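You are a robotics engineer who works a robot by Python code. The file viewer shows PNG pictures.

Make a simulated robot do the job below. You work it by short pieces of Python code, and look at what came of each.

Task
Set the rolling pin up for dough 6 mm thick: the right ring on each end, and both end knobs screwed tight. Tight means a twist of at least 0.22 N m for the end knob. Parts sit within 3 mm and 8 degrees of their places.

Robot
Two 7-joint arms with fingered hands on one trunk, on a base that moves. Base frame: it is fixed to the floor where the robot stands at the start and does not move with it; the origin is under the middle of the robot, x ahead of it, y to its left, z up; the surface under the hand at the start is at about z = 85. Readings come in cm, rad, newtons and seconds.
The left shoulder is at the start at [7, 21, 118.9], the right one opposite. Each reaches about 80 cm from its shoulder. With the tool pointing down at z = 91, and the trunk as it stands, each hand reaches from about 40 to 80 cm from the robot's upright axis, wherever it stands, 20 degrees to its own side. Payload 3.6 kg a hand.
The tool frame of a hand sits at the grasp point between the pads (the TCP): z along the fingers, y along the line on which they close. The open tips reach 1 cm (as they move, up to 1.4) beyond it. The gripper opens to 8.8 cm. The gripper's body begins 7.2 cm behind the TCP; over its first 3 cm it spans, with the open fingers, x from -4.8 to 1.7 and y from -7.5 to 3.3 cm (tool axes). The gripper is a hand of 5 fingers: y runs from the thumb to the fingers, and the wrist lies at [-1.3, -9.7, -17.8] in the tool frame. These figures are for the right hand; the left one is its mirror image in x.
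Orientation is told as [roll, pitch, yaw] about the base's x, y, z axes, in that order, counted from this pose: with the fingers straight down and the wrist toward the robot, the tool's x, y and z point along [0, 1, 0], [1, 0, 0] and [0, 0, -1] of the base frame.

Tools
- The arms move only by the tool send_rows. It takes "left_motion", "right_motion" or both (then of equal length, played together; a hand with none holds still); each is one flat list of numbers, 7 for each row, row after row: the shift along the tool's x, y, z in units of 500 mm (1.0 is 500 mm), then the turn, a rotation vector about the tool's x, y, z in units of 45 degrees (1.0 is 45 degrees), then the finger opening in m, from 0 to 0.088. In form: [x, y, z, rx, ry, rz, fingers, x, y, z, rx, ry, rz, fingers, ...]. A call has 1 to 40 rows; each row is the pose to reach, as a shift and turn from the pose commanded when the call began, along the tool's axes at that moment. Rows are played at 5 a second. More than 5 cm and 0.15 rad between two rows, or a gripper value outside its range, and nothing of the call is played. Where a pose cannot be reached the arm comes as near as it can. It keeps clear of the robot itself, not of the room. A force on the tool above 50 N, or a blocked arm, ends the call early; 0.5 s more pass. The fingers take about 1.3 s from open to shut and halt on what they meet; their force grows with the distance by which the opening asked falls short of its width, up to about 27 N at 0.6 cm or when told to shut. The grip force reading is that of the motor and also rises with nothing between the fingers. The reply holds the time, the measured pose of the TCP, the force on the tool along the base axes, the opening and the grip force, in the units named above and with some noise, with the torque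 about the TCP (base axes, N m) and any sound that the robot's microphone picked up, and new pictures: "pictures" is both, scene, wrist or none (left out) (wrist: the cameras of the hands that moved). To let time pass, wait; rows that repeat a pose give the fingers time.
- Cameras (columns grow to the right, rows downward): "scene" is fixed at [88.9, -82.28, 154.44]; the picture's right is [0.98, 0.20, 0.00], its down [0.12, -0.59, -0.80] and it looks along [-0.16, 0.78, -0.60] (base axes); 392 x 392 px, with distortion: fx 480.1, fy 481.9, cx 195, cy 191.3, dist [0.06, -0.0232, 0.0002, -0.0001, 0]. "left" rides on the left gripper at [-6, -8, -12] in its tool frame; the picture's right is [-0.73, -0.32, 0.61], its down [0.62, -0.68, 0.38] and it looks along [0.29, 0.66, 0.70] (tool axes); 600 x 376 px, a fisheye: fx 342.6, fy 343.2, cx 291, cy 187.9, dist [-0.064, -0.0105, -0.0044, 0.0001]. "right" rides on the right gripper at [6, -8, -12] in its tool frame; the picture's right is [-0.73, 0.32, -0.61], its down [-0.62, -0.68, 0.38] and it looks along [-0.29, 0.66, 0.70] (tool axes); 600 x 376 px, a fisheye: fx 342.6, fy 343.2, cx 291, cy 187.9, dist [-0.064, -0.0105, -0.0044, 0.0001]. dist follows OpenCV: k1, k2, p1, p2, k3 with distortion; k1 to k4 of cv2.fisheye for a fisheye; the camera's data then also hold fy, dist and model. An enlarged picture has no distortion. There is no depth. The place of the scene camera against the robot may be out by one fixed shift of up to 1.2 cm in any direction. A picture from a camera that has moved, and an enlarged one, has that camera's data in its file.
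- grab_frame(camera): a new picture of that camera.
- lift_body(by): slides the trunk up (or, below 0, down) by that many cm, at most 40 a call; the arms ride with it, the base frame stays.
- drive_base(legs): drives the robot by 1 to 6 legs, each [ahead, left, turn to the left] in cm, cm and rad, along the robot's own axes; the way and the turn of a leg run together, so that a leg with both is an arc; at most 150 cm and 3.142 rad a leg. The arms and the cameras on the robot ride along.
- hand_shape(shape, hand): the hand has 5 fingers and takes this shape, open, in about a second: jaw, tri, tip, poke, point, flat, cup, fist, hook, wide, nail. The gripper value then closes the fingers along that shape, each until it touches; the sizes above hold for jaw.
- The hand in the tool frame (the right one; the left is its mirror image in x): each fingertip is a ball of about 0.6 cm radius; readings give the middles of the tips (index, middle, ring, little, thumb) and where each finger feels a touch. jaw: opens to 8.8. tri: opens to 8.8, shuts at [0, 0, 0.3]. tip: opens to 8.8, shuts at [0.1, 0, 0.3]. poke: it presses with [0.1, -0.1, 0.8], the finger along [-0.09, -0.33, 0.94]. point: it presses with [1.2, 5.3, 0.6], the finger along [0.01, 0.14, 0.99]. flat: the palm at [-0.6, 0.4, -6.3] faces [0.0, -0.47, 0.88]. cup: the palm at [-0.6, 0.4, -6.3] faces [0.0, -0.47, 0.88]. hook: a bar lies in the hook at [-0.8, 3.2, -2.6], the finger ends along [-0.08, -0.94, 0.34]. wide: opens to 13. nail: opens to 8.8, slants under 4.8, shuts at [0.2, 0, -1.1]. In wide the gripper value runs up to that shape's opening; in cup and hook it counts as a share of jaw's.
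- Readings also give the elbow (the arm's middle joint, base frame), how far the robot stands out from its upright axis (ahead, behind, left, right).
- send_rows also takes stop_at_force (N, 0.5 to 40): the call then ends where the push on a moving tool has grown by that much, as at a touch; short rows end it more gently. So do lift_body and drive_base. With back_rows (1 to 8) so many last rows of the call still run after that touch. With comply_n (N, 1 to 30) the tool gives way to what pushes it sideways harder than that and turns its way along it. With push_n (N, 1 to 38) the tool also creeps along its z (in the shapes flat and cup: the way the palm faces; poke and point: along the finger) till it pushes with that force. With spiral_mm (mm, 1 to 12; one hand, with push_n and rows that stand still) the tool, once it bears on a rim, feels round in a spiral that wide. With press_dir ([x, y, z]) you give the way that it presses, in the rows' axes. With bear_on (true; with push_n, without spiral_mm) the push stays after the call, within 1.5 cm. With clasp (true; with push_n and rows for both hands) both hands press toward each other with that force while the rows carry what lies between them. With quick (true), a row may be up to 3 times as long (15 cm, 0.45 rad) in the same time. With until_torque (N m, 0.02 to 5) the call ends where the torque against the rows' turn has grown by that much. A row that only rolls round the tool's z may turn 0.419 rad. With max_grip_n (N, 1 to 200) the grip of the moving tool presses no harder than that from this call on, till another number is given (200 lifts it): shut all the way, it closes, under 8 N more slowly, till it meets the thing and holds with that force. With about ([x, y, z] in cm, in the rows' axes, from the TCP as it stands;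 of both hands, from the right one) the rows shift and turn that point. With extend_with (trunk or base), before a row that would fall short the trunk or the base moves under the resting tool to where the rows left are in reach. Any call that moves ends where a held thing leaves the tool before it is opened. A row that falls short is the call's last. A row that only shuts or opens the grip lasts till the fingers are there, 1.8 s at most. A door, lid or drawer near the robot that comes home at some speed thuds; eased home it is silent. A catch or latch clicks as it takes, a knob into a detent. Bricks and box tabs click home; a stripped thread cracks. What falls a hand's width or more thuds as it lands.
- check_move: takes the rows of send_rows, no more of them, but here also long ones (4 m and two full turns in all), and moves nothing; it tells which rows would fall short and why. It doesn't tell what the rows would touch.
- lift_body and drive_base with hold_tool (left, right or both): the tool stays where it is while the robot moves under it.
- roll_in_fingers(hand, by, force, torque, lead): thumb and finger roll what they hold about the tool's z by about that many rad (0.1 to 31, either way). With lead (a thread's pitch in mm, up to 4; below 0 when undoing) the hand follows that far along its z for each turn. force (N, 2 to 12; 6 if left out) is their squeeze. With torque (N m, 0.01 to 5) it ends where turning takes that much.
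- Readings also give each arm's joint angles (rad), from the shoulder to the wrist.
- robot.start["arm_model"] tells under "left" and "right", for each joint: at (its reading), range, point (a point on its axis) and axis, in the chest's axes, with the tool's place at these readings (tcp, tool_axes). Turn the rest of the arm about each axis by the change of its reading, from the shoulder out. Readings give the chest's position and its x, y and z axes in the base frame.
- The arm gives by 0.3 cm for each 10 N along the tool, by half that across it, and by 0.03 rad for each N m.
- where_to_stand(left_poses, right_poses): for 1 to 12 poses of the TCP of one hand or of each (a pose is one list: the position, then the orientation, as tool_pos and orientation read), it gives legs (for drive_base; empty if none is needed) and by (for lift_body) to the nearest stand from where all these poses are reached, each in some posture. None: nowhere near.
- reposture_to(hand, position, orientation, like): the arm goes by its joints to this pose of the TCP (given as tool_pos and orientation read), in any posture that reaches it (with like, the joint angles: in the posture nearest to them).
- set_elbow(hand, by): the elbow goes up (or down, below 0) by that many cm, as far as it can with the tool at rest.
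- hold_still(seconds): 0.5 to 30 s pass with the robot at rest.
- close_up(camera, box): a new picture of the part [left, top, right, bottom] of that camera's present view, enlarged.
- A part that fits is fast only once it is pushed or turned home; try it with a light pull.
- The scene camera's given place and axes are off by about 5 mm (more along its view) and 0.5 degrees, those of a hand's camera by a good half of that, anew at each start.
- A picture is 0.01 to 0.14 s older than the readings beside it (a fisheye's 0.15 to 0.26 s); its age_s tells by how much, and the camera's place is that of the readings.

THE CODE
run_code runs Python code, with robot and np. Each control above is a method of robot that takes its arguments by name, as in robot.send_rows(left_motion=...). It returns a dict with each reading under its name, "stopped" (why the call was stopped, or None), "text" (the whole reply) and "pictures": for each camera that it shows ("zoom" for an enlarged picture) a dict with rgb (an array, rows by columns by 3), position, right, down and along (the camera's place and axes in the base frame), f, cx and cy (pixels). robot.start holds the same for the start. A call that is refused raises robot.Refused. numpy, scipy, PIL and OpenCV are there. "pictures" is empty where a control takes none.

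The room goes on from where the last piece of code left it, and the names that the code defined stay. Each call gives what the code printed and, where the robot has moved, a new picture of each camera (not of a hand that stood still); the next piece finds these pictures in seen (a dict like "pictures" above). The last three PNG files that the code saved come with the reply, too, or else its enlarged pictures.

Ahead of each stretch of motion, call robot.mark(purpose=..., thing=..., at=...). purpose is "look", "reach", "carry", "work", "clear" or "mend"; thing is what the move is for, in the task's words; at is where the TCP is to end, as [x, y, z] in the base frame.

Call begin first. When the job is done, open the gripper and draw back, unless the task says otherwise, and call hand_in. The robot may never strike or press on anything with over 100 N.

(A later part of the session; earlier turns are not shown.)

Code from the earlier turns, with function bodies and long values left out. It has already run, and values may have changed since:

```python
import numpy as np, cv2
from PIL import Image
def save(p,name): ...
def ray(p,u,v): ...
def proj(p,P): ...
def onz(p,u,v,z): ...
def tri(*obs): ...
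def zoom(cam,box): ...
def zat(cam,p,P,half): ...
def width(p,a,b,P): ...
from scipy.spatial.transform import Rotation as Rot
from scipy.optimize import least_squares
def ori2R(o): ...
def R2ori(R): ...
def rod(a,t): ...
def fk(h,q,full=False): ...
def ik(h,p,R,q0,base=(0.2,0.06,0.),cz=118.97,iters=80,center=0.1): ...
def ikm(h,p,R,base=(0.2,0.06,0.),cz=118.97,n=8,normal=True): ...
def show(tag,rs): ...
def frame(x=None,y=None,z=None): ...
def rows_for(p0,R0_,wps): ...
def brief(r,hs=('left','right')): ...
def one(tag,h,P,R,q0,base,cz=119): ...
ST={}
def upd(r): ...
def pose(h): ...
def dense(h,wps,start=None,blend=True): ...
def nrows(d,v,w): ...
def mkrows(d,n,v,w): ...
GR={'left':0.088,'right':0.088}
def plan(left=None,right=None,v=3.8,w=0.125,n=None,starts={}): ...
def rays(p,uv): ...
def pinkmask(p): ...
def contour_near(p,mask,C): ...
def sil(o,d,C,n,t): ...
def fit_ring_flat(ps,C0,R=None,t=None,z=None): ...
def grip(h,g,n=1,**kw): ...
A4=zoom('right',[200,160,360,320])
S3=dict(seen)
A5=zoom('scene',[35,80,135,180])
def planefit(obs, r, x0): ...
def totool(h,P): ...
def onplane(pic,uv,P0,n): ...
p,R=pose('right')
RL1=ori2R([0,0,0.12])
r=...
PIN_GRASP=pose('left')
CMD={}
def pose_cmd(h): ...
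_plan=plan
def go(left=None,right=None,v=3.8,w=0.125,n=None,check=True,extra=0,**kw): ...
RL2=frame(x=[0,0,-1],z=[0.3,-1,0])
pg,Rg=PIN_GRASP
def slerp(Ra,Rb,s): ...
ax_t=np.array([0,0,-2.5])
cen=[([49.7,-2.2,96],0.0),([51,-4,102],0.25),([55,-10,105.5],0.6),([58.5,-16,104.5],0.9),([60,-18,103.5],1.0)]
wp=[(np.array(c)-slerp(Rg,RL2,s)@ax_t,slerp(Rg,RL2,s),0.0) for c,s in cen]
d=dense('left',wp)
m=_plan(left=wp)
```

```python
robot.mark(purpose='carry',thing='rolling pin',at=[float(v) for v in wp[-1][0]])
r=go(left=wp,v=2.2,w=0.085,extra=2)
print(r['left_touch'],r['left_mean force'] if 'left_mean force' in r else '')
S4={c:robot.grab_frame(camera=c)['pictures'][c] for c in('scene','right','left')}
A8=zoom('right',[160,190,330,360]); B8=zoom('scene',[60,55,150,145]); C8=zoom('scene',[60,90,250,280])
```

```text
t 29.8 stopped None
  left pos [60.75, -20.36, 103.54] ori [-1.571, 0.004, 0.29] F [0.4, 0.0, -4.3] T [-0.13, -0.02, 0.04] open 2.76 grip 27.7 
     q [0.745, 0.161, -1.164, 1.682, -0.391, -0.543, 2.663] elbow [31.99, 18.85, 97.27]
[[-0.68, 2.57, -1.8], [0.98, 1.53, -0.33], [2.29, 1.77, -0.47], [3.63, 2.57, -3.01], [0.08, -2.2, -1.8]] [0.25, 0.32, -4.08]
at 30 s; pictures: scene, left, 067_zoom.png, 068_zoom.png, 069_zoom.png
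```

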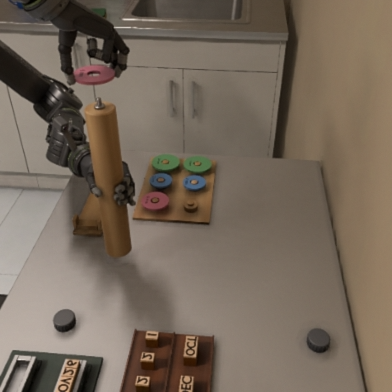

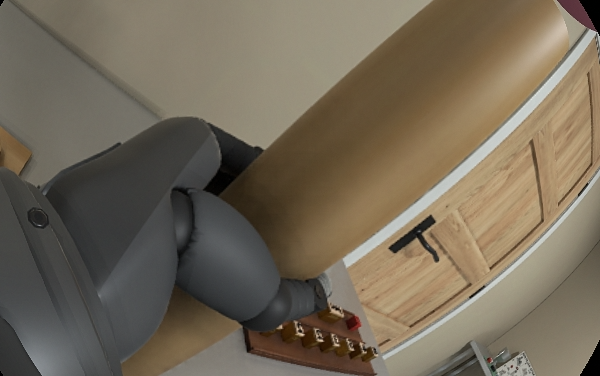

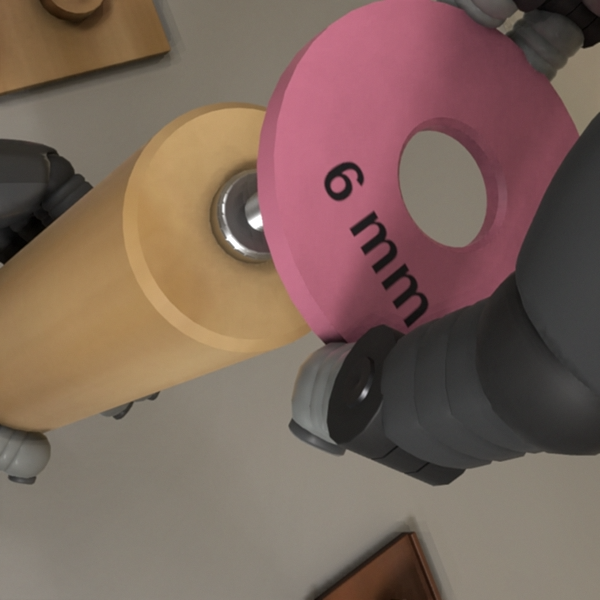

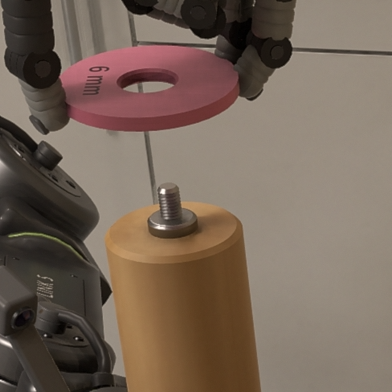

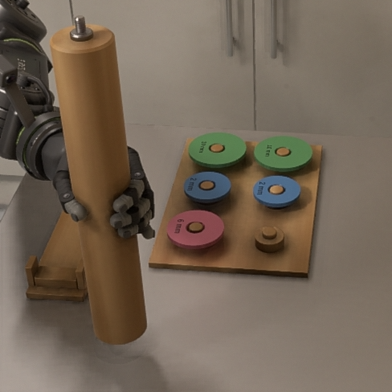

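```python
from scipy.ndimage import map_coordinates
from PIL import ImageDraw
def woodness(p):
    a=cv2.GaussianBlur(p['rgb'],(0,0),0.8).astype(float)+4
    return np.log(a[...,1]/a[...,2])
def pinkness(p):
    a=cv2.GaussianBlur(p['rgb'],(0,0),0.8).astype(float)+4
    return np.log(a[...,0]/a[...,1])+np.log(a[...,2]/a[...,1])
def snap(img,uv,nrm,k,thr,sign=-1):
    out=[];ts=np.arange(-k,k+0.01,0.25);Hh,Ww=img.shape
    for u,n in zip(uv,nrm):
        if not(3<u[0]<Ww-4 and 3<u[1]<Hh-4): continue
        pts=u+ts[:,None]*n;pr=map_coordinates(img,[pts[:,1],pts[:,0]],order=1,mode='nearest')
        g=sign*(pr[12:]-pr[:-12]);i=np.argmax(g)
        if g[i]>thr and 0<i<len(g)-1:
            mid=(pr[i]+pr[i+12])/2;seg=sign*(pr[i:i+13]-mid);j=np.argmax(seg>0)
            t=ts[i+j] if j==0 else ts[i+j-1]+0.25*(-seg[j-1])/(seg[j]-seg[j-1])
            out.append(u+t*n)
    return np.array(out).reshape(-1,2)
def barrel_edges(p,T,u,s0=0.8,s1=29,k=12,thr=0.12,r=2.45):
    o=np.array(p['position']);e=(o-T)-u*((o-T)@u);D=np.linalg.norm(e);e/=D;b=np.cross(u,e);img=woodness(p);res=[]
    for sg in(1,-1):
        off=r*(e*r/D+sg*b*np.sqrt(1-(r/D)**2));ss=np.arange(s0,s1,0.25)
        P=T-ss[:,None]*u+off; ok=(P-o)@np.array(p['along'])>2;P=P[ok]
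        uv=proj(p,P);n=proj(p,P+off*0.02)-uv;t=proj(p,P+u*0.05)-uv;t/=np.linalg.norm(t,axis=1)[:,None]
        n-=t*(n*t).sum(1)[:,None];n/=np.linalg.norm(n,axis=1)[:,None]
        res.append(snap(img,uv,n,k,thr))
    return np.vstack(res)
def line_res(p,uv,T,u):
    o,d=rays(p,uv);c=np.cross(d,u);return np.abs(c@(o-T))/np.linalg.norm(c,axis=1)
def uvec(a,b): v=np.array([a,b,1.]);return v/np.linalg.norm(v)
def fit_axis(ps,T0,u0,r=2.45,iters=(20,8,4)):
    x=np.array([T0[0],T0[1],u0[0]/u0[2],u0[1]/u0[2],2.45]);z=T0[2]
    for k in iters:
        E=[barrel_edges(p,np.array([x[0],x[1],z]),uvec(x[2],x[3]),k=k,r=r or x[4]) for p in ps]
        f=lambda x:np.concatenate([line_res(p,e,np.array([x[0],x[1],z]),uvec(x[2],x[3]))-(r or x[4]) for p,e in zip(ps,E)])
        x=least_squares(f,x,loss='cauchy',f_scale=0.03).x
    return x,E,np.median(np.abs(f(x)))
def draw(p,pts_list,name,scale=1):
    im=Image.fromarray(p['rgb']).resize((p['rgb'].shape[1]*scale,p['rgb'].shape[0]*scale),Image.BICUBIC);d=ImageDraw.Draw(im)
    for pts,col in zip(pts_list,['lime','cyan','red','yellow','blue','white']*3):
        for u,v in pts:
            u=(u+.5)*scale-.5;v=(v+.5)*scale-.5;d.ellipse([u-.8,v-.8,u+.8,v+.8],fill=col)
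    im.save(name)
D8=zoom('right',[60,200,290,376]); E8=zoom('left',[250,0,590,300])
print('hub top',tri((A8,262,212),(B8,173,219)))
T0=np.array([60,-18,118.5])
for ps in([C8,D8],[C8,E8],[C8,D8,E8]):
    x,E,e=fit_axis(ps,T0,np.array([0,0,1.]));print(np.round(x,3).tolist(),[len(a) for a in E],e)
for p,e,n in zip(ps,E,'abc'): draw(p,[e],n+'.png')
```

```text
hub top (array([ 59.9 , -17.38, 118.86]), [0.12, 0.12])
[59.938, -17.43, -0.014, 0.032, 2.45] [153, 113] 0.015321510206279587
[60.049, -17.699, -0.016, 0.037, 2.45] [154, 92] 0.022828740678953352
[59.61, -17.6, -0.028, 0.029, 2.45] [96, 59, 126] 0.03177632389994134
at 30 s; pictures: a.png, b.png, c.png
```

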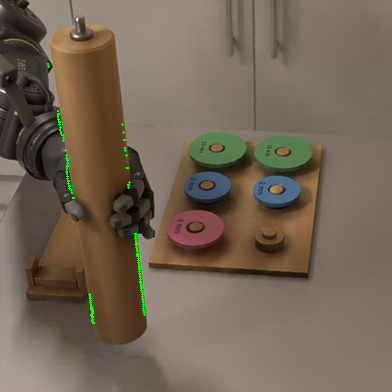

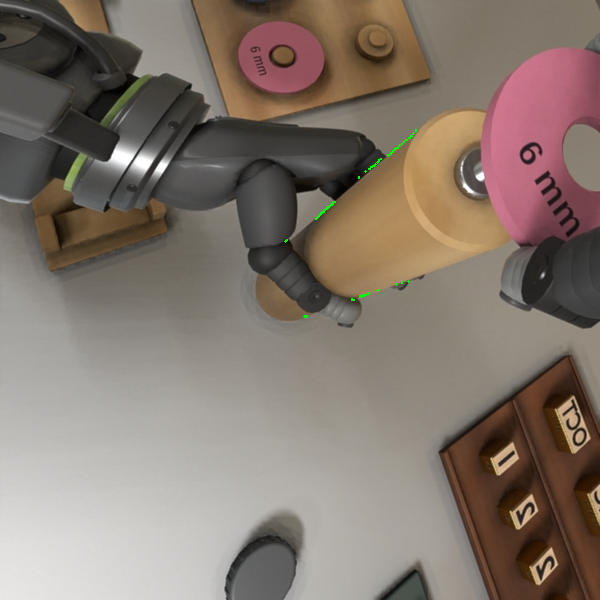

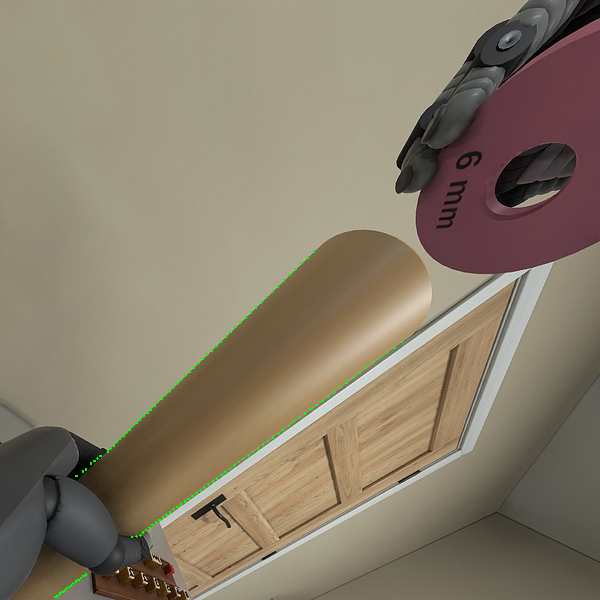

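```python
def rot_to(u,v):
    u=np.array(u,float)/np.linalg.norm(u);v=np.array(v,float)/np.linalg.norm(v);a=np.cross(u,v);s=np.linalg.norm(a)
    return np.eye(3) if s<1e-9 else rod(a/s,np.arctan2(s,u@v))
def rel(h,steps,**kw):
    """steps: list of (shift in base, rotvec in base about point c, c) cumulative, one row each"""
    p,R=pose_cmd(h);wps=[]
    for sh,rv,c in steps:
        Q=Rot.from_rotvec(rv).as_matrix();c=p if c is None else np.array(c)
        wps.append((c+Q@(p-c)+np.array(sh),Q@R,GR[h]))
    r=upd(robot.send_rows(**{h+'_motion':rows_for(p,R,wps)},**kw))
    CMD[h]=None if (r['stopped'] or 'push_n' in kw or 'comply_n' in kw) else wps[-1][:2]
    brief(r,[h]);return r
rv=Rot.from_matrix(rot_to([-0.015,0.033,1],[0,0,1])).as_rotvec();c=np.array([60.17,-18.0,103.5])
steps=[([0,0,-1.3*s],rv*s,c) for s in (0.2,0.5,0.8,1.0)]+[([0,0,-1.3-0.08*i],rv,c) for i in range(1,16)]
robot.mark(purpose='carry',thing='rolling pin',at=[60.7,-20.4,101.7])
r=rel('left',steps,stop_at_force=3.5)
r=upd(robot.hold_still(seconds=0.5));print(r['left_mean force'],r['left_tool_pos'],r['left_touch'])
A9=zoom('right',[150,200,320,370]); B9=zoom('scene',[60,55,150,145]); C9=zoom('scene',[60,90,250,280])
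```

```text
t 32.5 stopped stopped in row 11 (left hand): the force on the tool changed by as much as was asked; the commanded pose now lies on the row's line, as far along as the tool got
  left pos [60.85, -20.41, 101.88] ori [-1.532, 0.004, 0.292] F [0.0, 0.0, -3.6] T [-0.1, -0.03, -0.01] open 2.74 grip 26.9 
     q [0.74, 0.161, -1.176, 1.658, -0.382, -0.539, 2.639] elbow [31.69, 19.07, 97.08]
[-0.02, -0.09, -4.08] [60.82, -20.39, 101.9] [[-0.58, 2.56, -1.87], [0.89, 1.36, -0.33], [2.34, 1.68, -0.5], None, [-0.18, -2.3, -1.8]]
at 33 s; pictures: scene, left, 075_zoom.png, 076_zoom.png, 077_zoom.png
```

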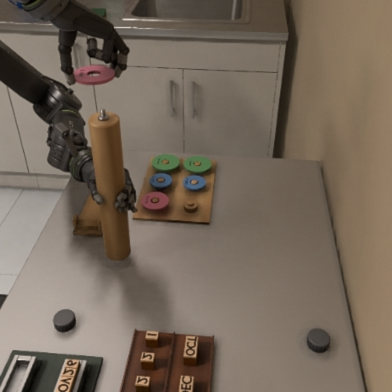

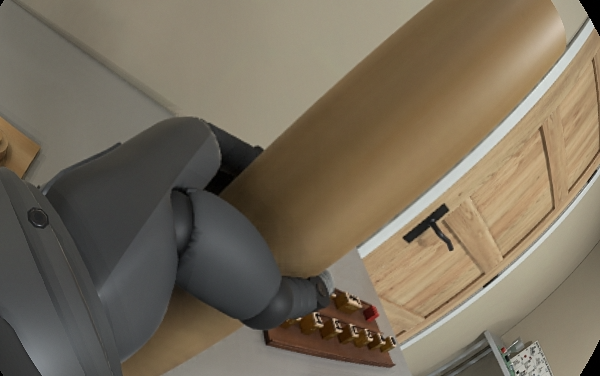

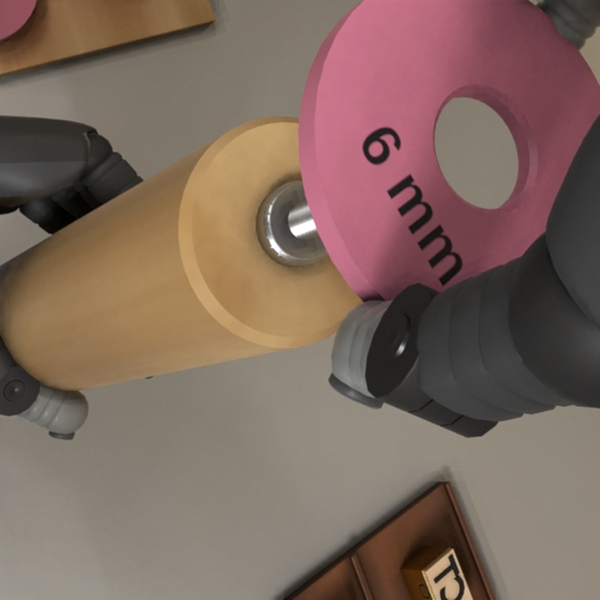

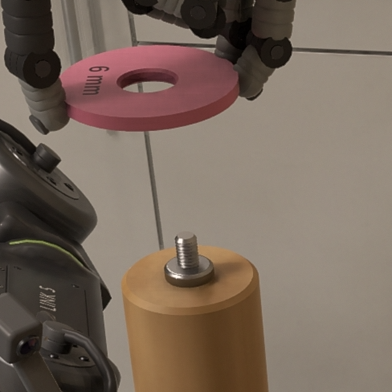

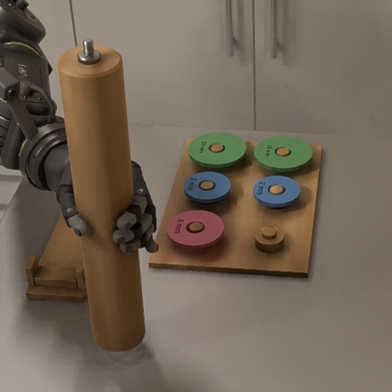

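```python
def basis(n):
    n=np.array(n,float);a=np.cross(n,[0.3,0.9,0.1]);a/=np.linalg.norm(a);return a,np.cross(n,a)
def circ(C,n,r,N=120):
    a,b=basis(n);t=np.arange(N)*2*np.pi/N;return np.array(C)+r*(np.outer(np.cos(t),a)+np.outer(np.sin(t),b))
def circ_uvn(p,C,n,r,N=120):
    P=circ(C,n,r,N);uv=proj(p,P);t=np.roll(uv,-1,0)-np.roll(uv,1,0);nr=np.stack([t[:,1],-t[:,0]],1);nr/=np.linalg.norm(nr,axis=1)[:,None]
    nr*=np.sign(((uv-uv.mean(0))*nr).sum(1))[:,None];return P,uv,nr
def cyl_outline(p,C,n,r,t,N=120):
    o=np.array(p['position']);out=[]
    near,far=(C,C-t*n) if (o-C)@n>0 else (C-t*n,C)
    for cc,front in((near,False),(far,True)):
        P,uv,nr=circ_uvn(p,cc,n,r,N);f=((P-cc)*(o-P)).sum(1)>0;m=f==front;out.append((uv[m],nr[m]))
    return np.vstack([a for a,b in out]),np.vstack([b for a,b in out])
RR_,RT_=3.05,0.48
def fit_disc(ps,C0,n0,r,t,imgf,thr,ks=(14,6,3),shared=False,fixn=False,sign=-1):
    imgs=[imgf(p) for p in ps];m=1 if shared else len(ps)
    x=np.r_[n0[0]/n0[2],n0[1]/n0[2],np.tile(C0,m)]
    Cs=lambda x,i:x[2:5] if shared else x[2+3*i:5+3*i]
    nn=lambda x:np.array(n0) if fixn else uvec(x[0],x[1])
    for k in ks:
        E=[snap(im,*cyl_outline(p,Cs(x,i),nn(x),r,t),k,thr,sign) for i,(p,im) in enumerate(zip(ps,imgs))]
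        RY=[rays(p,e) for p,e in zip(ps,E)]
        f=lambda x:np.concatenate([sil(o,d,Cs(x,i),nn(x),t)-r for i,(o,d) in enumerate(RY)])
        x=least_squares(f,x,loss='cauchy',f_scale=0.015).x
    return nn(x),x[2:].reshape(-1,3),E,float(np.median(np.abs(f(x))))
pR,RRt=pose('right')
A10=zoom('right',[205,170,355,320]); E10=zoom('left',[520,0,600,80])
C0=pR+RRt@[0,-0.05,0.05]
for ps in([A10],[B9],[A10,B9],[A10,B9,E8]):
    n,Cs_,E,e=fit_disc(ps,C0,np.array([0,0,1.]),RR_,RT_,pinkness,0.08);print(np.round(n,3).tolist(),[np.round(RRt.T@(c-pR),2).tolist() for c in Cs_],e)
for p,e,c,nm in zip(ps,E,Cs_,'abc'): draw(p,[e,proj(p,circ(c,n,RR_,60)),proj(p,circ(c,n,1.0,30)),proj(p,circ(c-RT_*n,n,1.0,30))],nm+'.png')
```

```text
[0.029, -0.004, 1.0] [[-0.23, -0.05, -0.15]] 0.002440310229079312
numpy/_core/fromnumeric.py:3860: RuntimeWarning: Mean of empty slice.
  return _methods._mean(a, axis=axis, dtype=dtype,
numpy/_core/_methods.py:144: RuntimeWarning: invalid value encountered in scalar divide
  ret = ret.dtype.type(ret / rcount)
[-0.845, -0.146, 0.514] [[-67.17, -24.17, -27.99]] nan
[-0.074, 0.045, 0.996] [[-0.26, 0.41, 0.5], [10.7, 4.21, 4.8]] 0.00968088235948894
[0.034, -0.014, 0.999] [[-0.22, -0.11, -0.21], [6.21, 1.73, 3.08], [-0.15, -0.29, -0.04]] 0.0051429813018855075
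at 33 s; pictures: a.png, b.png, c.png
```

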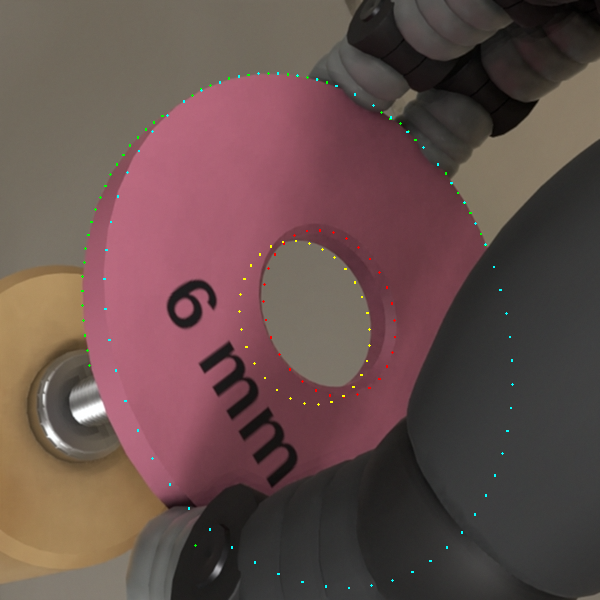

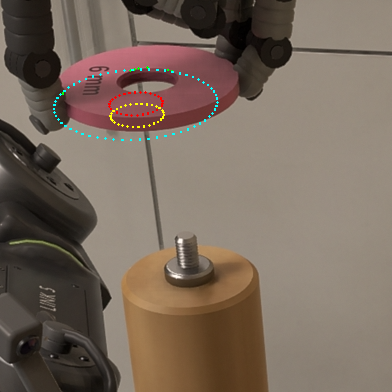

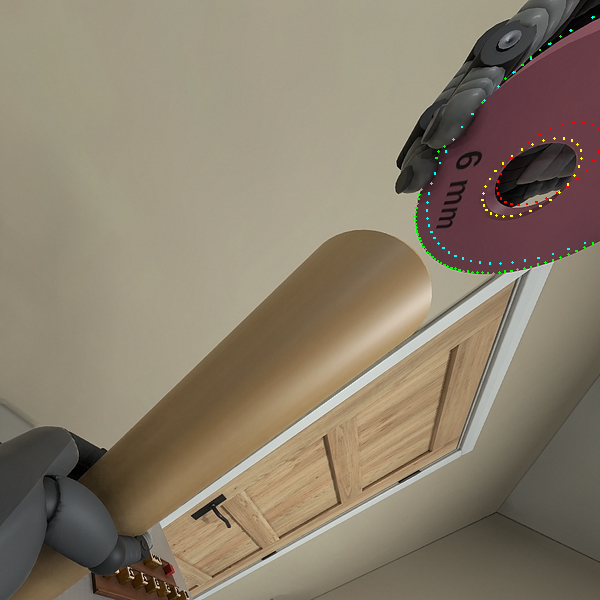

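```python
def lum(p): return np.log(cv2.GaussianBlur(p['rgb'],(0,0),0.8).astype(float).mean(2)+8)
def rgbimg(p): return np.log(cv2.GaussianBlur(p['rgb'],(0,0),0.9).astype(float)+8)
def snap3(img,uv,nrm,k,thr):
    out=[];ts=np.arange(-k-1.5,k+1.51,0.25);Hh,Ww=img.shape[:2]
    for u,n in zip(uv,nrm):
        if not(3<u[0]<Ww-4 and 3<u[1]<Hh-4): continue
        t_=np.array([-n[1],n[0]]);pr=0
        for o in(-2,-1,0,1,2):
            pts=u+ts[:,None]*n+o*t_
            pr=pr+np.stack([map_coordinates(img[...,c],[pts[:,1],pts[:,0]],order=1,mode='nearest') for c in range(3)],1)/5
        g=np.linalg.norm(pr[12:]-pr[:-12],axis=1);i=np.argmax(g)
        if g[i]>thr and 0<i<len(g)-1: out.append(u+ts[i+6]*n)
    return np.array(out).reshape(-1,2)
def rad_on(p,uv,C,n):
    o,d=rays(p,uv);return np.linalg.norm(o+d*(((C-o)@n)/(d@n))[:,None]-C,axis=1)
def fit_circle_pts(p,uv,n,r,C0,z=None):
    def f(x):
        C=np.array([x[0],x[1],z if z else x[2]]);return rad_on(p,uv,C,n)-(x[2] if z else r)
    s=least_squares(f,[C0[0],C0[1],r if z else C0[2]],loss='cauchy',f_scale=0.015);return s.x,float(np.median(np.abs(f(s.x))))
def fit_circle(p,uv0,n,r,C0,ks=(4,3,2),thr=0.04,z=None,keep=None):
    x,e=fit_circle_pts(p,np.array(uv0,float),n,r,C0,z);img=rgbimg(p)
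    for k in ks:
        C=np.array([x[0],x[1],z if z else x[2]]);_,uv,nr=circ_uvn(p,C,n,x[2] if z else r,160)
        if keep: m=keep(uv);uv,nr=uv[m],nr[m]
        E=snap3(img,uv,nr,k,thr);x,e=fit_circle_pts(p,E,n,r,C,z)
    return x,E,e
up=np.array([0,0,1.])
A11=zoom('right',[195,225,280,310]);B11=zoom('scene',[70,58,136,124])
save(A11,'a.png');Image.fromarray(B11['rgb']).resize((784,784),Image.BICUBIC).save('b.png')
x,E,e=fit_axis([C9,zoom('right',[60,200,290,376])],np.array([60.2,-18,116.8]),up);print(np.round(x,3).tolist(),e)
```

```text
[60.675, -18.227, 0.029, -0.019, 2.45] 0.022187579739830987
at 33 s; pictures: a.png, b.png
```

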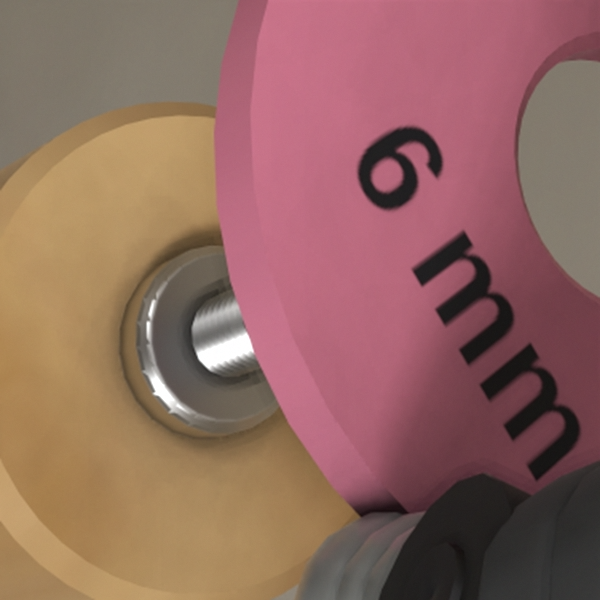

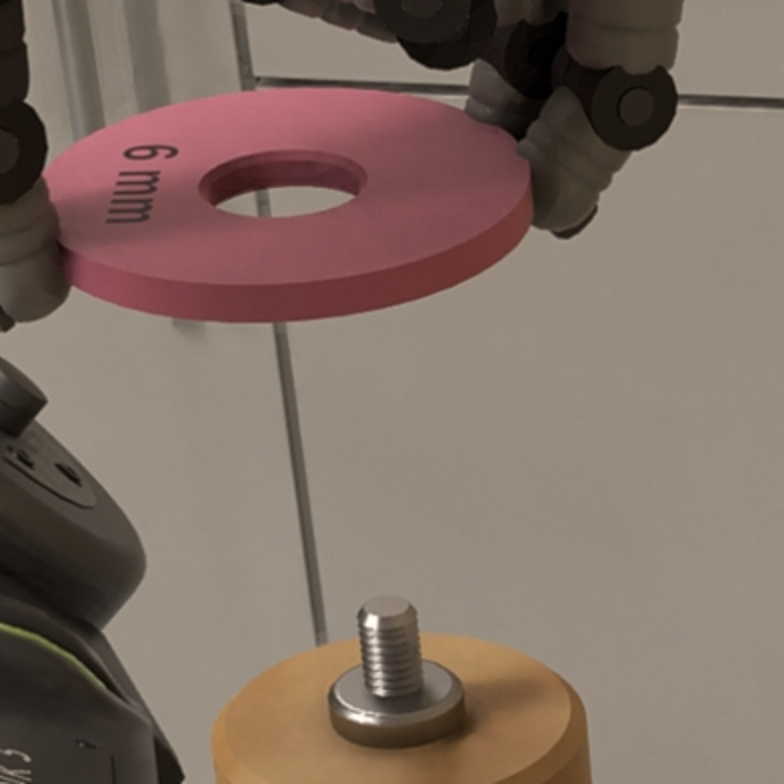

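```python
def barrel_edges(p,T,u,s0=0.8,s1=29,k=12,thr=0.10,r=2.45):
    o=np.array(p['position']);e=(o-T)-u*((o-T)@u);D=np.linalg.norm(e);e/=D;b=np.cross(u,e);img=rgbimg(p);wd=woodness(p);res=[]
    for sg in(1,-1):
        off=r*(e*r/D+sg*b*np.sqrt(1-(r/D)**2));ss=np.arange(s0,s1,0.25)
        P=T-ss[:,None]*u+off; ok=(P-o)@np.array(p['along'])>2;P=P[ok]
        uv=proj(p,P);n=proj(p,P+off*0.02)-uv;t=proj(p,P+u*0.05)-uv;t/=np.linalg.norm(t,axis=1)[:,None]
        n-=t*(n*t).sum(1)[:,None];n/=np.linalg.norm(n,axis=1)[:,None]
        Ee=snap3(img,uv,n,k,thr)
        if len(Ee):
            q=Ee-4*n[0];w1=map_coordinates(wd,[q[:,1],q[:,0]],order=1,mode='nearest');q=Ee+4*n[0];w2=map_coordinates(wd,[q[:,1],q[:,0]],order=1,mode='nearest')
            Ee=Ee[(w1>0.24)&(w1-w2>0.07)]
        res.append(Ee)
    return np.vstack(res)
D9=zoom('right',[60,200,290,376]);E9=zoom('left',[250,0,590,300])
for ps in([C9],[D9],[E9],[C9,D9],[C9,E9],[C9,D9,E9]):
    x,E,e=fit_axis(ps,np.array([60.3,-18,116.8]),up,iters=(16,8,4));print(np.round(x,3).tolist(),[len(a) for a in E],e)
for p,e,n in zip(ps,E,'abc'): draw(p,[e],n+'.png')
```

```text
[60.979, -18.922, 0.016, 0.013, 2.45] [166] 0.020039647235173152
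[60.429, -18.202, 0.014, -0.017, 2.45] [137] 0.01626547939077172
[60.063, -18.158, -0.0, -0.013, 2.45] [125] 0.014231934373232225
[60.67, -18.22, 0.027, -0.018, 2.45] [166, 140] 0.02558251909650955
[60.769, -18.428, 0.029, -0.022, 2.45] [166, 86] 0.018324823220409625
[60.189, -18.217, 0.005, -0.017, 2.45] [118, 135, 125] 0.038777980811015134
at 33 s; pictures: a.png, b.png, c.png
```

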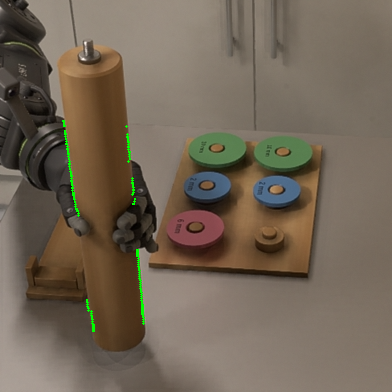

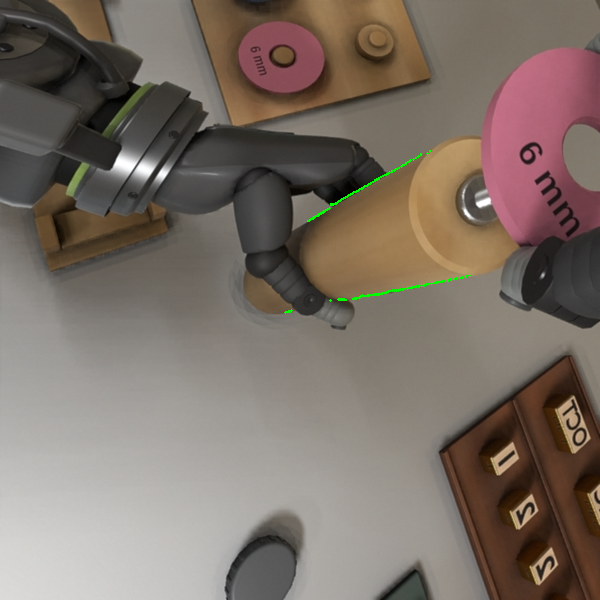

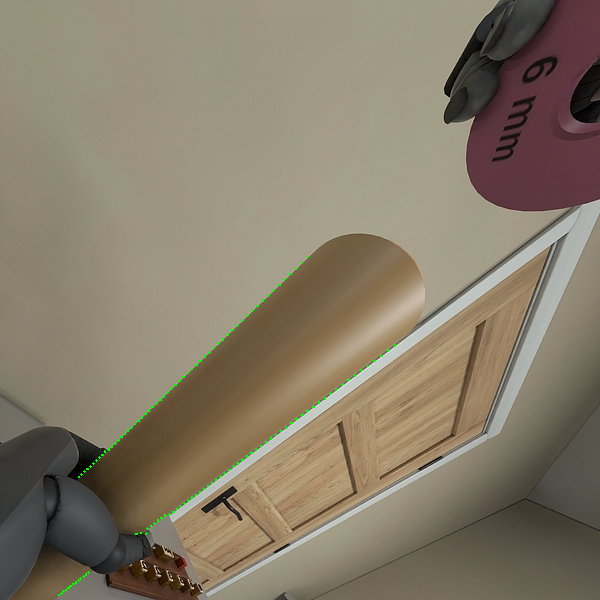

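```python
r=rel('left',[([0,0,-0.07],[0,0,0],None),([0,0,-0.14],[0,0,0],None),([0,0,-0.14],[0,0,0],None),([0,0,-0.14],[0,0,0],None)]);print(r.get('left_mean force'))
A12=zoom('right',[180,190,330,340]);B12=zoom('scene',[64,56,140,132])
save(A12,'a.png');Image.fromarray(B12['rgb']).resize((784,784),Image.BICUBIC).save('b.png')
```

```text
t 34.0 stopped None
  left pos [60.8, -20.42, 101.85] ori [-1.531, 0.001, 0.291] F [0.3, -0.1, 1.2] T [0.02, -0.03, 0.0] open 2.67 grip 26.9 
     q [0.738, 0.161, -1.176, 1.656, -0.384, -0.536, 2.637] elbow [31.69, 19.07, 97.08]
[0.61, -0.34, 0.52]
at 34 s; pictures: scene, a.png, b.png
```

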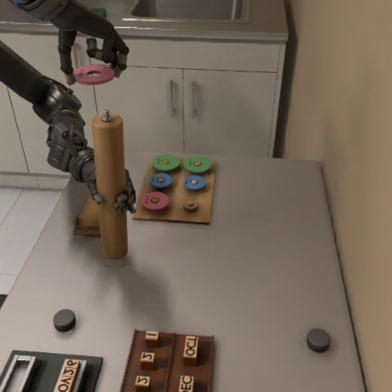

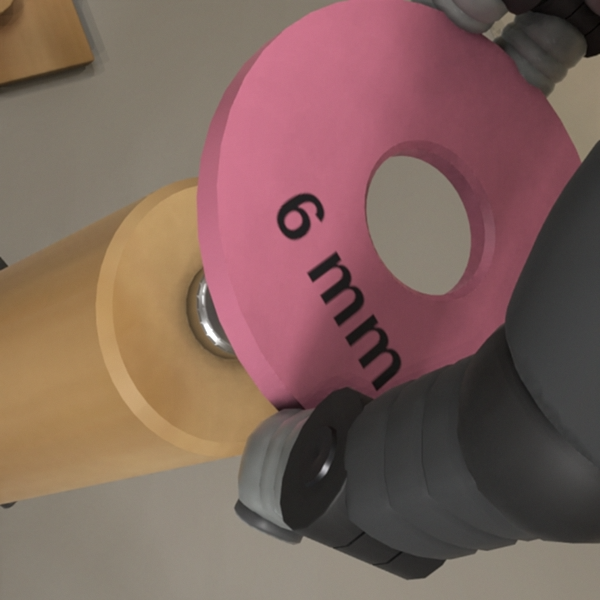

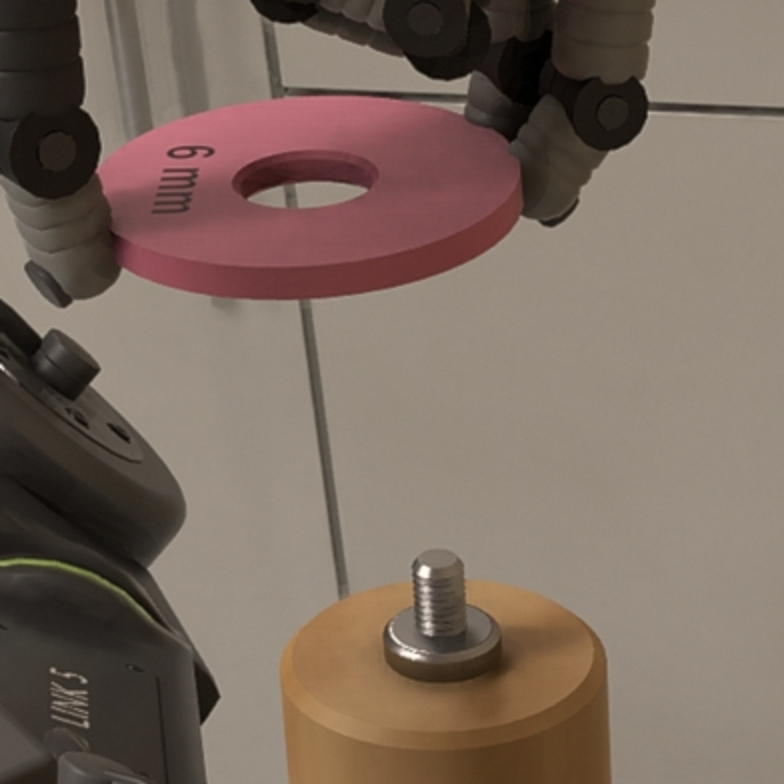

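```python
def pinaxis(T0,u0=up,cams=('scene','right','left'),verbose=True):
    ps={}
    mid=np.array(T0)-14*np.array(u0)
    fr={c:robot.grab_frame(camera=c)['pictures'][c] for c in cams}
    if 'scene' in cams: ps['scene']=zat('scene',fr['scene'],mid,95)
    if 'right' in cams: ps['right']=zoom('right',[60,200,290,376])
    if 'left' in cams: ps['left']=zoom('left',[250,0,590,300])
    out={}
    for c,p in ps.items():
        x,E,e=fit_axis([p],T0,u0,iters=(22,10,4));out[c]=x
        if verbose: print(c,np.round(x[:4],3).tolist(),len(E[0]),round(e,3))
    return out,ps
print(ST['left_touch'],ST['left_fingertips'])
o,ps=pinaxis(np.array([60.8,-18.1,116.8]))
r=upd(robot.hold_still(seconds=1.5));print(r['left_touch'],r['left_fingertips'],r['left_mean force'],r['left_wrist_torque'])
o,ps=pinaxis(np.array([60.8,-18.1,116.8]))
save(ps['scene'],'a.png');save(ps['right'],'b.png');save(zat('scene',seen['scene'],[60,-18,101],35),'c.png')
```

```text
[[-0.5, 2.64, -1.78], [0.89, 1.44, -0.28], [2.3, 1.57, -0.47], [3.65, 2.42, -3.19], [-0.11, -2.21, -1.9]] [[-0.25, 1.92, 0.2], [0.97, 1.32, 0.11], [2.29, 1.66, -0.05], [3.61, 3.62, -1.01], [-0.19, -1.8, 0.1]]
scene [61.527, -18.948, 0.06, 0.001] 163 0.022
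right [61.29, -18.287, 0.083, -0.026] 147 0.011
left [61.172, -18.38, 0.068, -0.026] 113 0.004
[[-0.74, 2.6, -1.83], [0.91, 1.4, -0.34], [2.28, 1.6, -0.5], [3.67, 2.5, -3.1], [-0.1, -2.31, -1.78]] [[-0.5, 1.84, 0.19], [0.91, 1.14, 0.23], [2.29, 1.66, -0.05], [3.58, 3.68, -1.1], [-0.03, -1.72, 0.07]] [-0.36, -0.4, 0.63] [-0.03, 0.09, 0.04]
scene [61.484, -19.049, 0.06, -0.008] 164 0.023
right [61.212, -18.311, 0.082, -0.027] 143 0.01
left [60.936, -18.425, 0.064, -0.026] 106 0.005
at 36 s; pictures: scene, a.png, b.png, c.png
```

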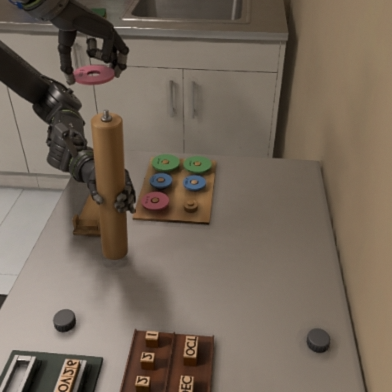

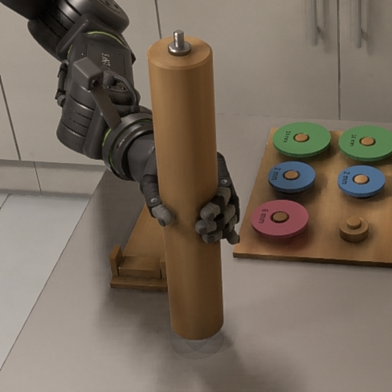

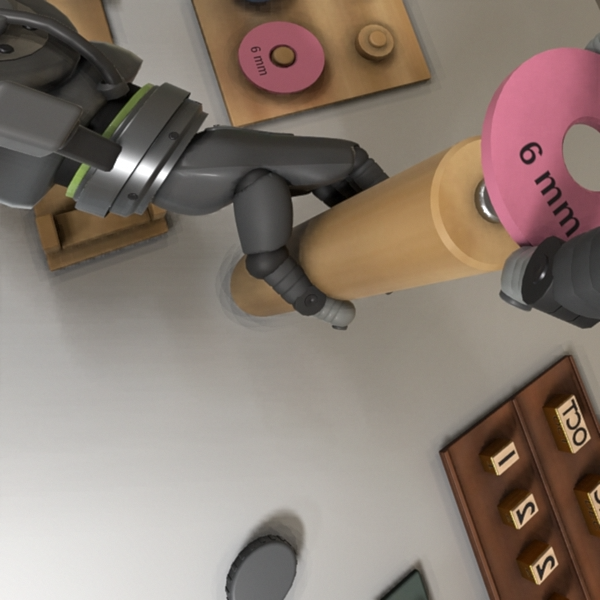

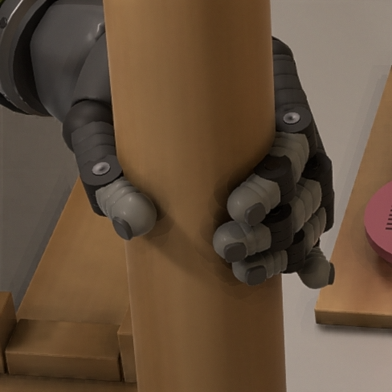

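```python
rv=Rot.from_matrix(rot_to([0.073,-0.022,1],[0,0,1])).as_rotvec();c=np.array([58.9,-17.6,85])
robot.mark(purpose='carry',thing='rolling pin',at=[59.6,-20.0,101.9])
r=rel('left',[([0,0,-0.04*s],rv*s,c) for s in (0.12,0.35,0.65,0.88,1,1,1)]);print(r.get('left_mean force'),r['left_touch'])
o,ps=pinaxis(np.array([59,-17.6,116.8]))
A12=zoom('right',[170,190,320,340]);B12=zoom('scene',[60,56,136,132])
save(A12,'a.png');Image.fromarray(B12['rgb']).resize((784,784),Image.BICUBIC).save('b.png')
```

```text
t 37.0 stopped None
  left pos [59.68, -19.92, 101.9] ori [-1.577, -0.059, 0.295] F [-1.0, 0.0, 2.9] T [0.01, 0.14, 0.04] open 2.67 grip 27.5 
     q [0.646, 0.157, -1.122, 1.681, -0.529, -0.478, 2.653] elbow [29.54, 18.82, 95.52]
[-0.81, -0.75, 2.02] [[-0.56, 2.62, -1.79], [0.81, 1.31, -0.28], [2.26, 1.62, -0.48], [3.61, 2.5, -3.12], [0.01, -2.33, -1.79]]
scene [59.867, -19.872, 0.046, -0.136] 160 0.014
right [58.891, -17.526, -0.012, -0.005] 136 0.012
left [58.196, -17.462, -0.032, 0.002] 122 0.019
at 37 s; pictures: scene, left, a.png, b.png
```

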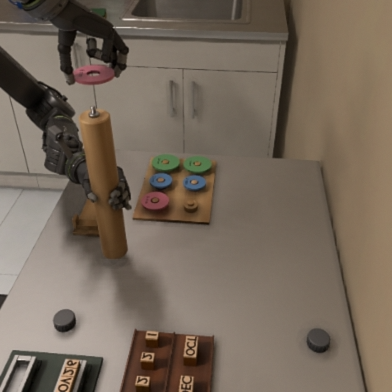

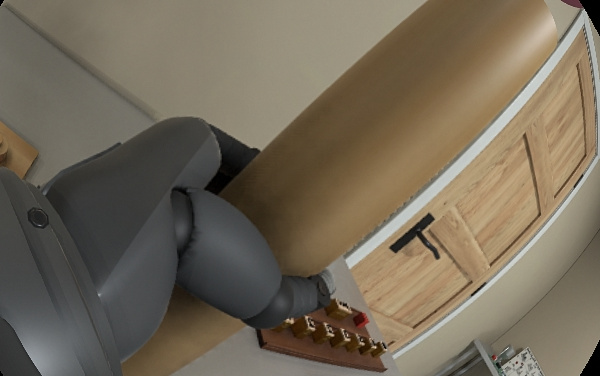

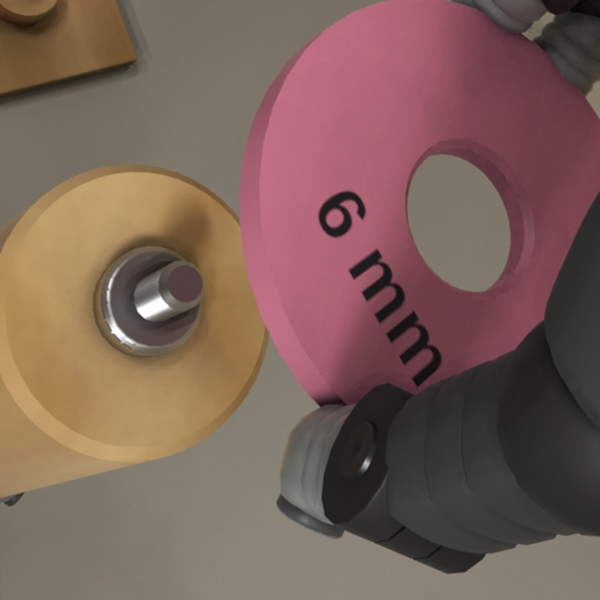

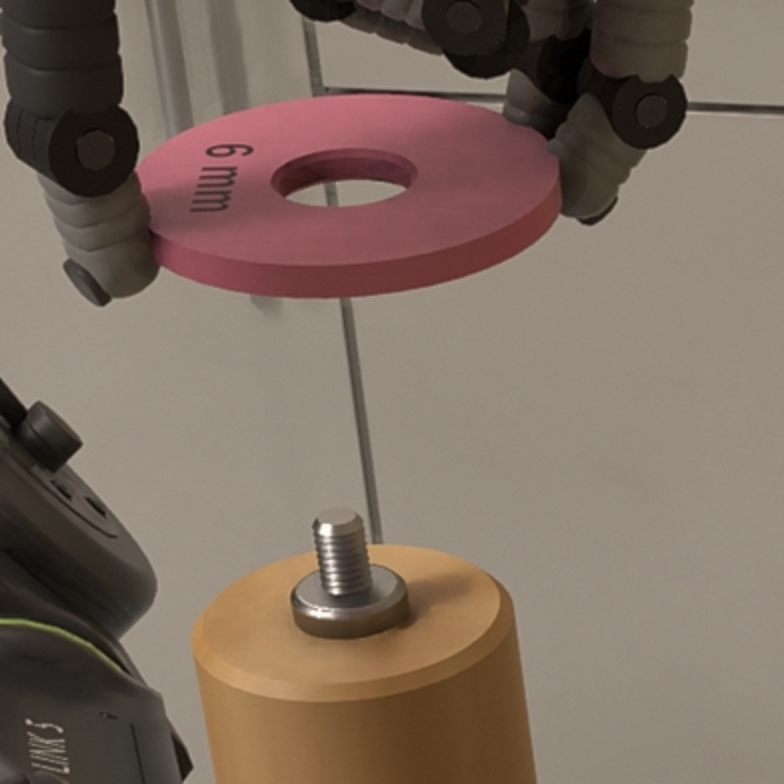

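```python
pR,RRt=pose('right');u=uvec(-0.015,-0.003)
pR=np.array(A12['position'])-RRt@[6,-8,-12]
nr,Cr,E,e=fit_disc([A12],pR+RRt@[-0.23,-0.05,-0.15],uvec(0.029,-0.004),RR_,RT_,pinkness,0.08,ks=(6,3));Cr=Cr[0];print('ring',nr,Cr,RRt.T@(Cr-pR),e)
xo,Eo,e=fit_circle(A12,[(130,165),(200,183),(2,375),(50,437),(120,462),(268,335),(240,410),(170,455),(60,185)],u,2.45,[58.9,-17.5,116.6],ks=(3,2));print('outer',xo,e)
xf,Ef,e=fit_circle(A12,[(8,300),(40,210),(130,171),(200,190),(262,300),(235,400),(140,452),(60,420),(20,360)],u,2.27,xo,ks=(3,2),z=xo[2]+0.17);print('face',xf,e)
xh,Eh,e=fit_circle(A12,[(102,300),(115,265),(150,247),(185,258),(198,300),(185,335),(150,352),(115,338)],u,0.9,xo,ks=(3,2),z=xo[2]+0.55);print('hub',xh,e)
draw(A12,[E[0],Eo,Ef,Eh],'a.png')
# scene
h=lambda pts:(np.array(pts,float)+.5)/2-.5
xs,Es,e=fit_circle(B12,h([(137,180),(200,120),(380,96),(500,113),(557,170),(520,218),(330,265),(200,255)]),nr,RR_,Cr,ks=(2,1.5),z=124.2);print('scene ring',xs,e)
xs2,Es2,e=fit_circle(B12,h([(200,640),(250,580),(400,546),(480,565),(499,600),(450,655),(320,686),(225,670)]),u,2.27,xo,ks=(2,1.5),z=116.8);print('scene face',xs2,e)
draw(B12,[Es,Es2],'b.png',2)
Cp=np.array([xf[0],xf[1],xo[2]+0.17]);print('delta (right cam)',Cp-Cr)
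a=proj(B12,[xs[0],xs[1],124.2])[0];b=proj(B12,[xs2[0],xs2[1],116.8])[0]
print('scene px delta',b-a,'predicted',proj(B12,Cp)[0]-proj(B12,Cr)[0],'offset px',a-proj(B12,Cr)[0],'px/cm',B12['f']/78)
```

```text
ring [0.01 0.08 1.  ] [ 59.95 -18.23 124.52] [ 0.04 -0.12 -0.38] 0.006305597467020085
outer [ 58.95 -17.53 116.66] 0.0029104897045528766
face [ 58.97 -17.53   2.26] 0.0025037859696634968
hub [ 58.92 -17.51   0.82] 0.01064047978520194
scene ring [ 59.66 -16.77   3.26] 0.02154594737615456
scene face [ 58.62 -16.97   2.31] 0.010646602940826977
delta (right cam) [-0.98  0.71 -7.69]
scene px delta [ -3.95 221.43] predicted [  9.99 219.36] offset px [ 10.14 -10.59] px/cm 31.920512820512823
at 37 s; pictures: a.png, b.png
```

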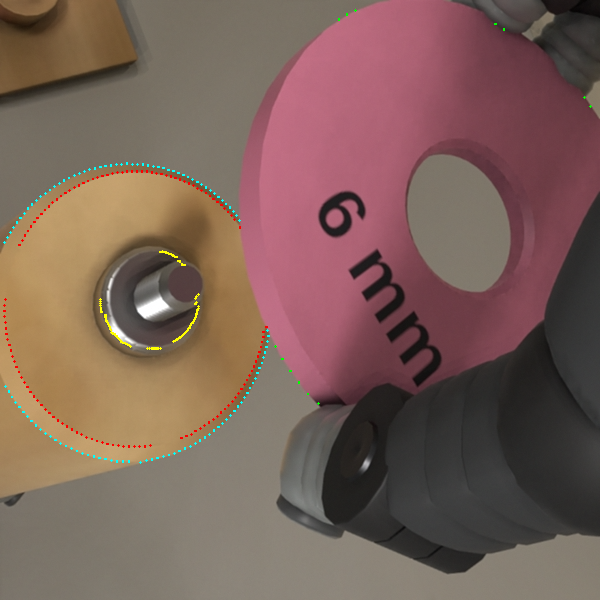

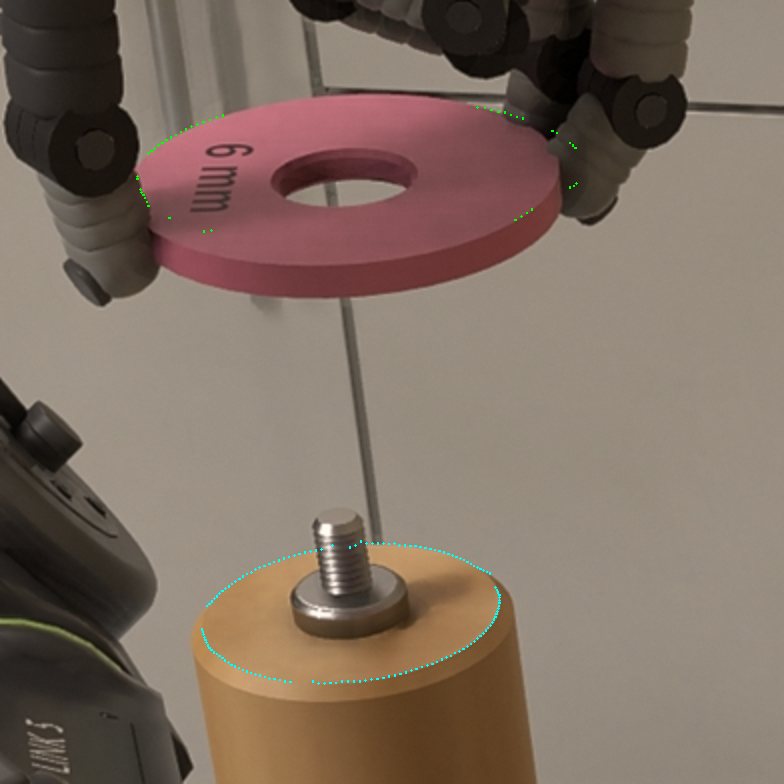

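```python
def ring_pts(p,C):
    m=(pinkness(p)>0.22).astype(np.uint8)&(p['rgb'][...,0]>50)
    m=cv2.morphologyEx(m,cv2.MORPH_OPEN,np.ones((3,3)))
    return contour_near(p,m,C)
def fit_ring(ps,C0,n0=up,R=RR_,t=RT_):
    pts=[ring_pts(p,C0) for p in ps];RY=[rays(p,e) for p,e in zip(ps,pts)]
    f=lambda x:np.concatenate([sil(o,d,x[2+3*i:5+3*i],uvec(x[0],x[1]),t)-R for i,(o,d) in enumerate(RY)])
    x=np.r_[n0[0]/n0[2],n0[1]/n0[2],np.tile(C0,len(ps))]
    for fs in(0.1,0.015): x=least_squares(f,x,loss='cauchy',f_scale=fs).x
    return uvec(x[0],x[1]),x[2:].reshape(-1,3),pts,float(np.median(np.abs(f(x))))
print(np.array(A12['position']),pose('right')[0],RRt.T@(np.array(A12['position'])-pose('right')[0]))
C0=np.array([59.9,-18.1,124.2])
for ps in([A10],[A12],[B12],[A12,B12]):
    n,Cs_,E,e=fit_ring(ps,C0);print(np.round(n,3).tolist(),Cs_,e)
    n,Cs_,E,e=fit_disc(ps,Cs_[0],n,RR_,RT_,pinkness,0.08,ks=(5,3)) if len(ps)==1 else (n,Cs_,E,e);print('   ',np.round(n,3).tolist(),Cs_,e)
for p,e,c,nm,s in zip(ps,E,Cs_,'ab',(1,2)): draw(p,[e,proj(p,circ(c,n,RR_,60)),proj(p,circ(c,n,1.05,30))],nm+'.png',s)
Cr=Cs_[0];nr=n
b=proj(B12,[xs2[0],xs2[1],116.8])[0];a=proj(B12,Cs_[1])[0]
print('delta',Cp-Cr,'scene px delta',b-a,'predicted',proj(B12,Cp)[0]-proj(B12,Cr)[0],'offset',a-proj(B12,Cr)[0])
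```

```text
[ 50.16 -19.17 136.18] [ 59.77 -18.17 124.09] [  5.79  -7.79 -12.05]
[0.008, -0.007, 1.0] [[ 60.14 -18.31 124.04]] 0.005317336354682567
    [0.006, -0.01, 1.0] [[ 60.17 -18.3  124.  ]] 0.00456687516922738
[-0.141, -0.33, 0.933] [[ 61.78 -17.48 121.62]] 0.019303293765108753
    [-0.165, -0.328, 0.93] [[ 61.88 -17.44 121.51]] 0.007690728057915042
[0.952, 0.284, 0.114] [[ 88.27 -81.31 157.26]] 5.4720672437724716e-12
    [0.952, 0.284, 0.114] [[ 88.27 -81.31 157.26]] nan
[0.007, 0.002, 1.0] [[ 60.1  -18.2  124.29]
 [ 60.5  -19.23 125.22]] 0.007840060454051834
    [0.007, 0.002, 1.0] [[ 60.1  -18.2  124.29]
 [ 60.5  -19.23 125.22]] 0.007840060454051834
delta [-1.13  0.67 -7.46] scene px delta [  3.92 218.17] predicted [  3.65 212.2 ] offset [ -4.06 -14.49]
at 37 s; pictures: a.png, b.png
```

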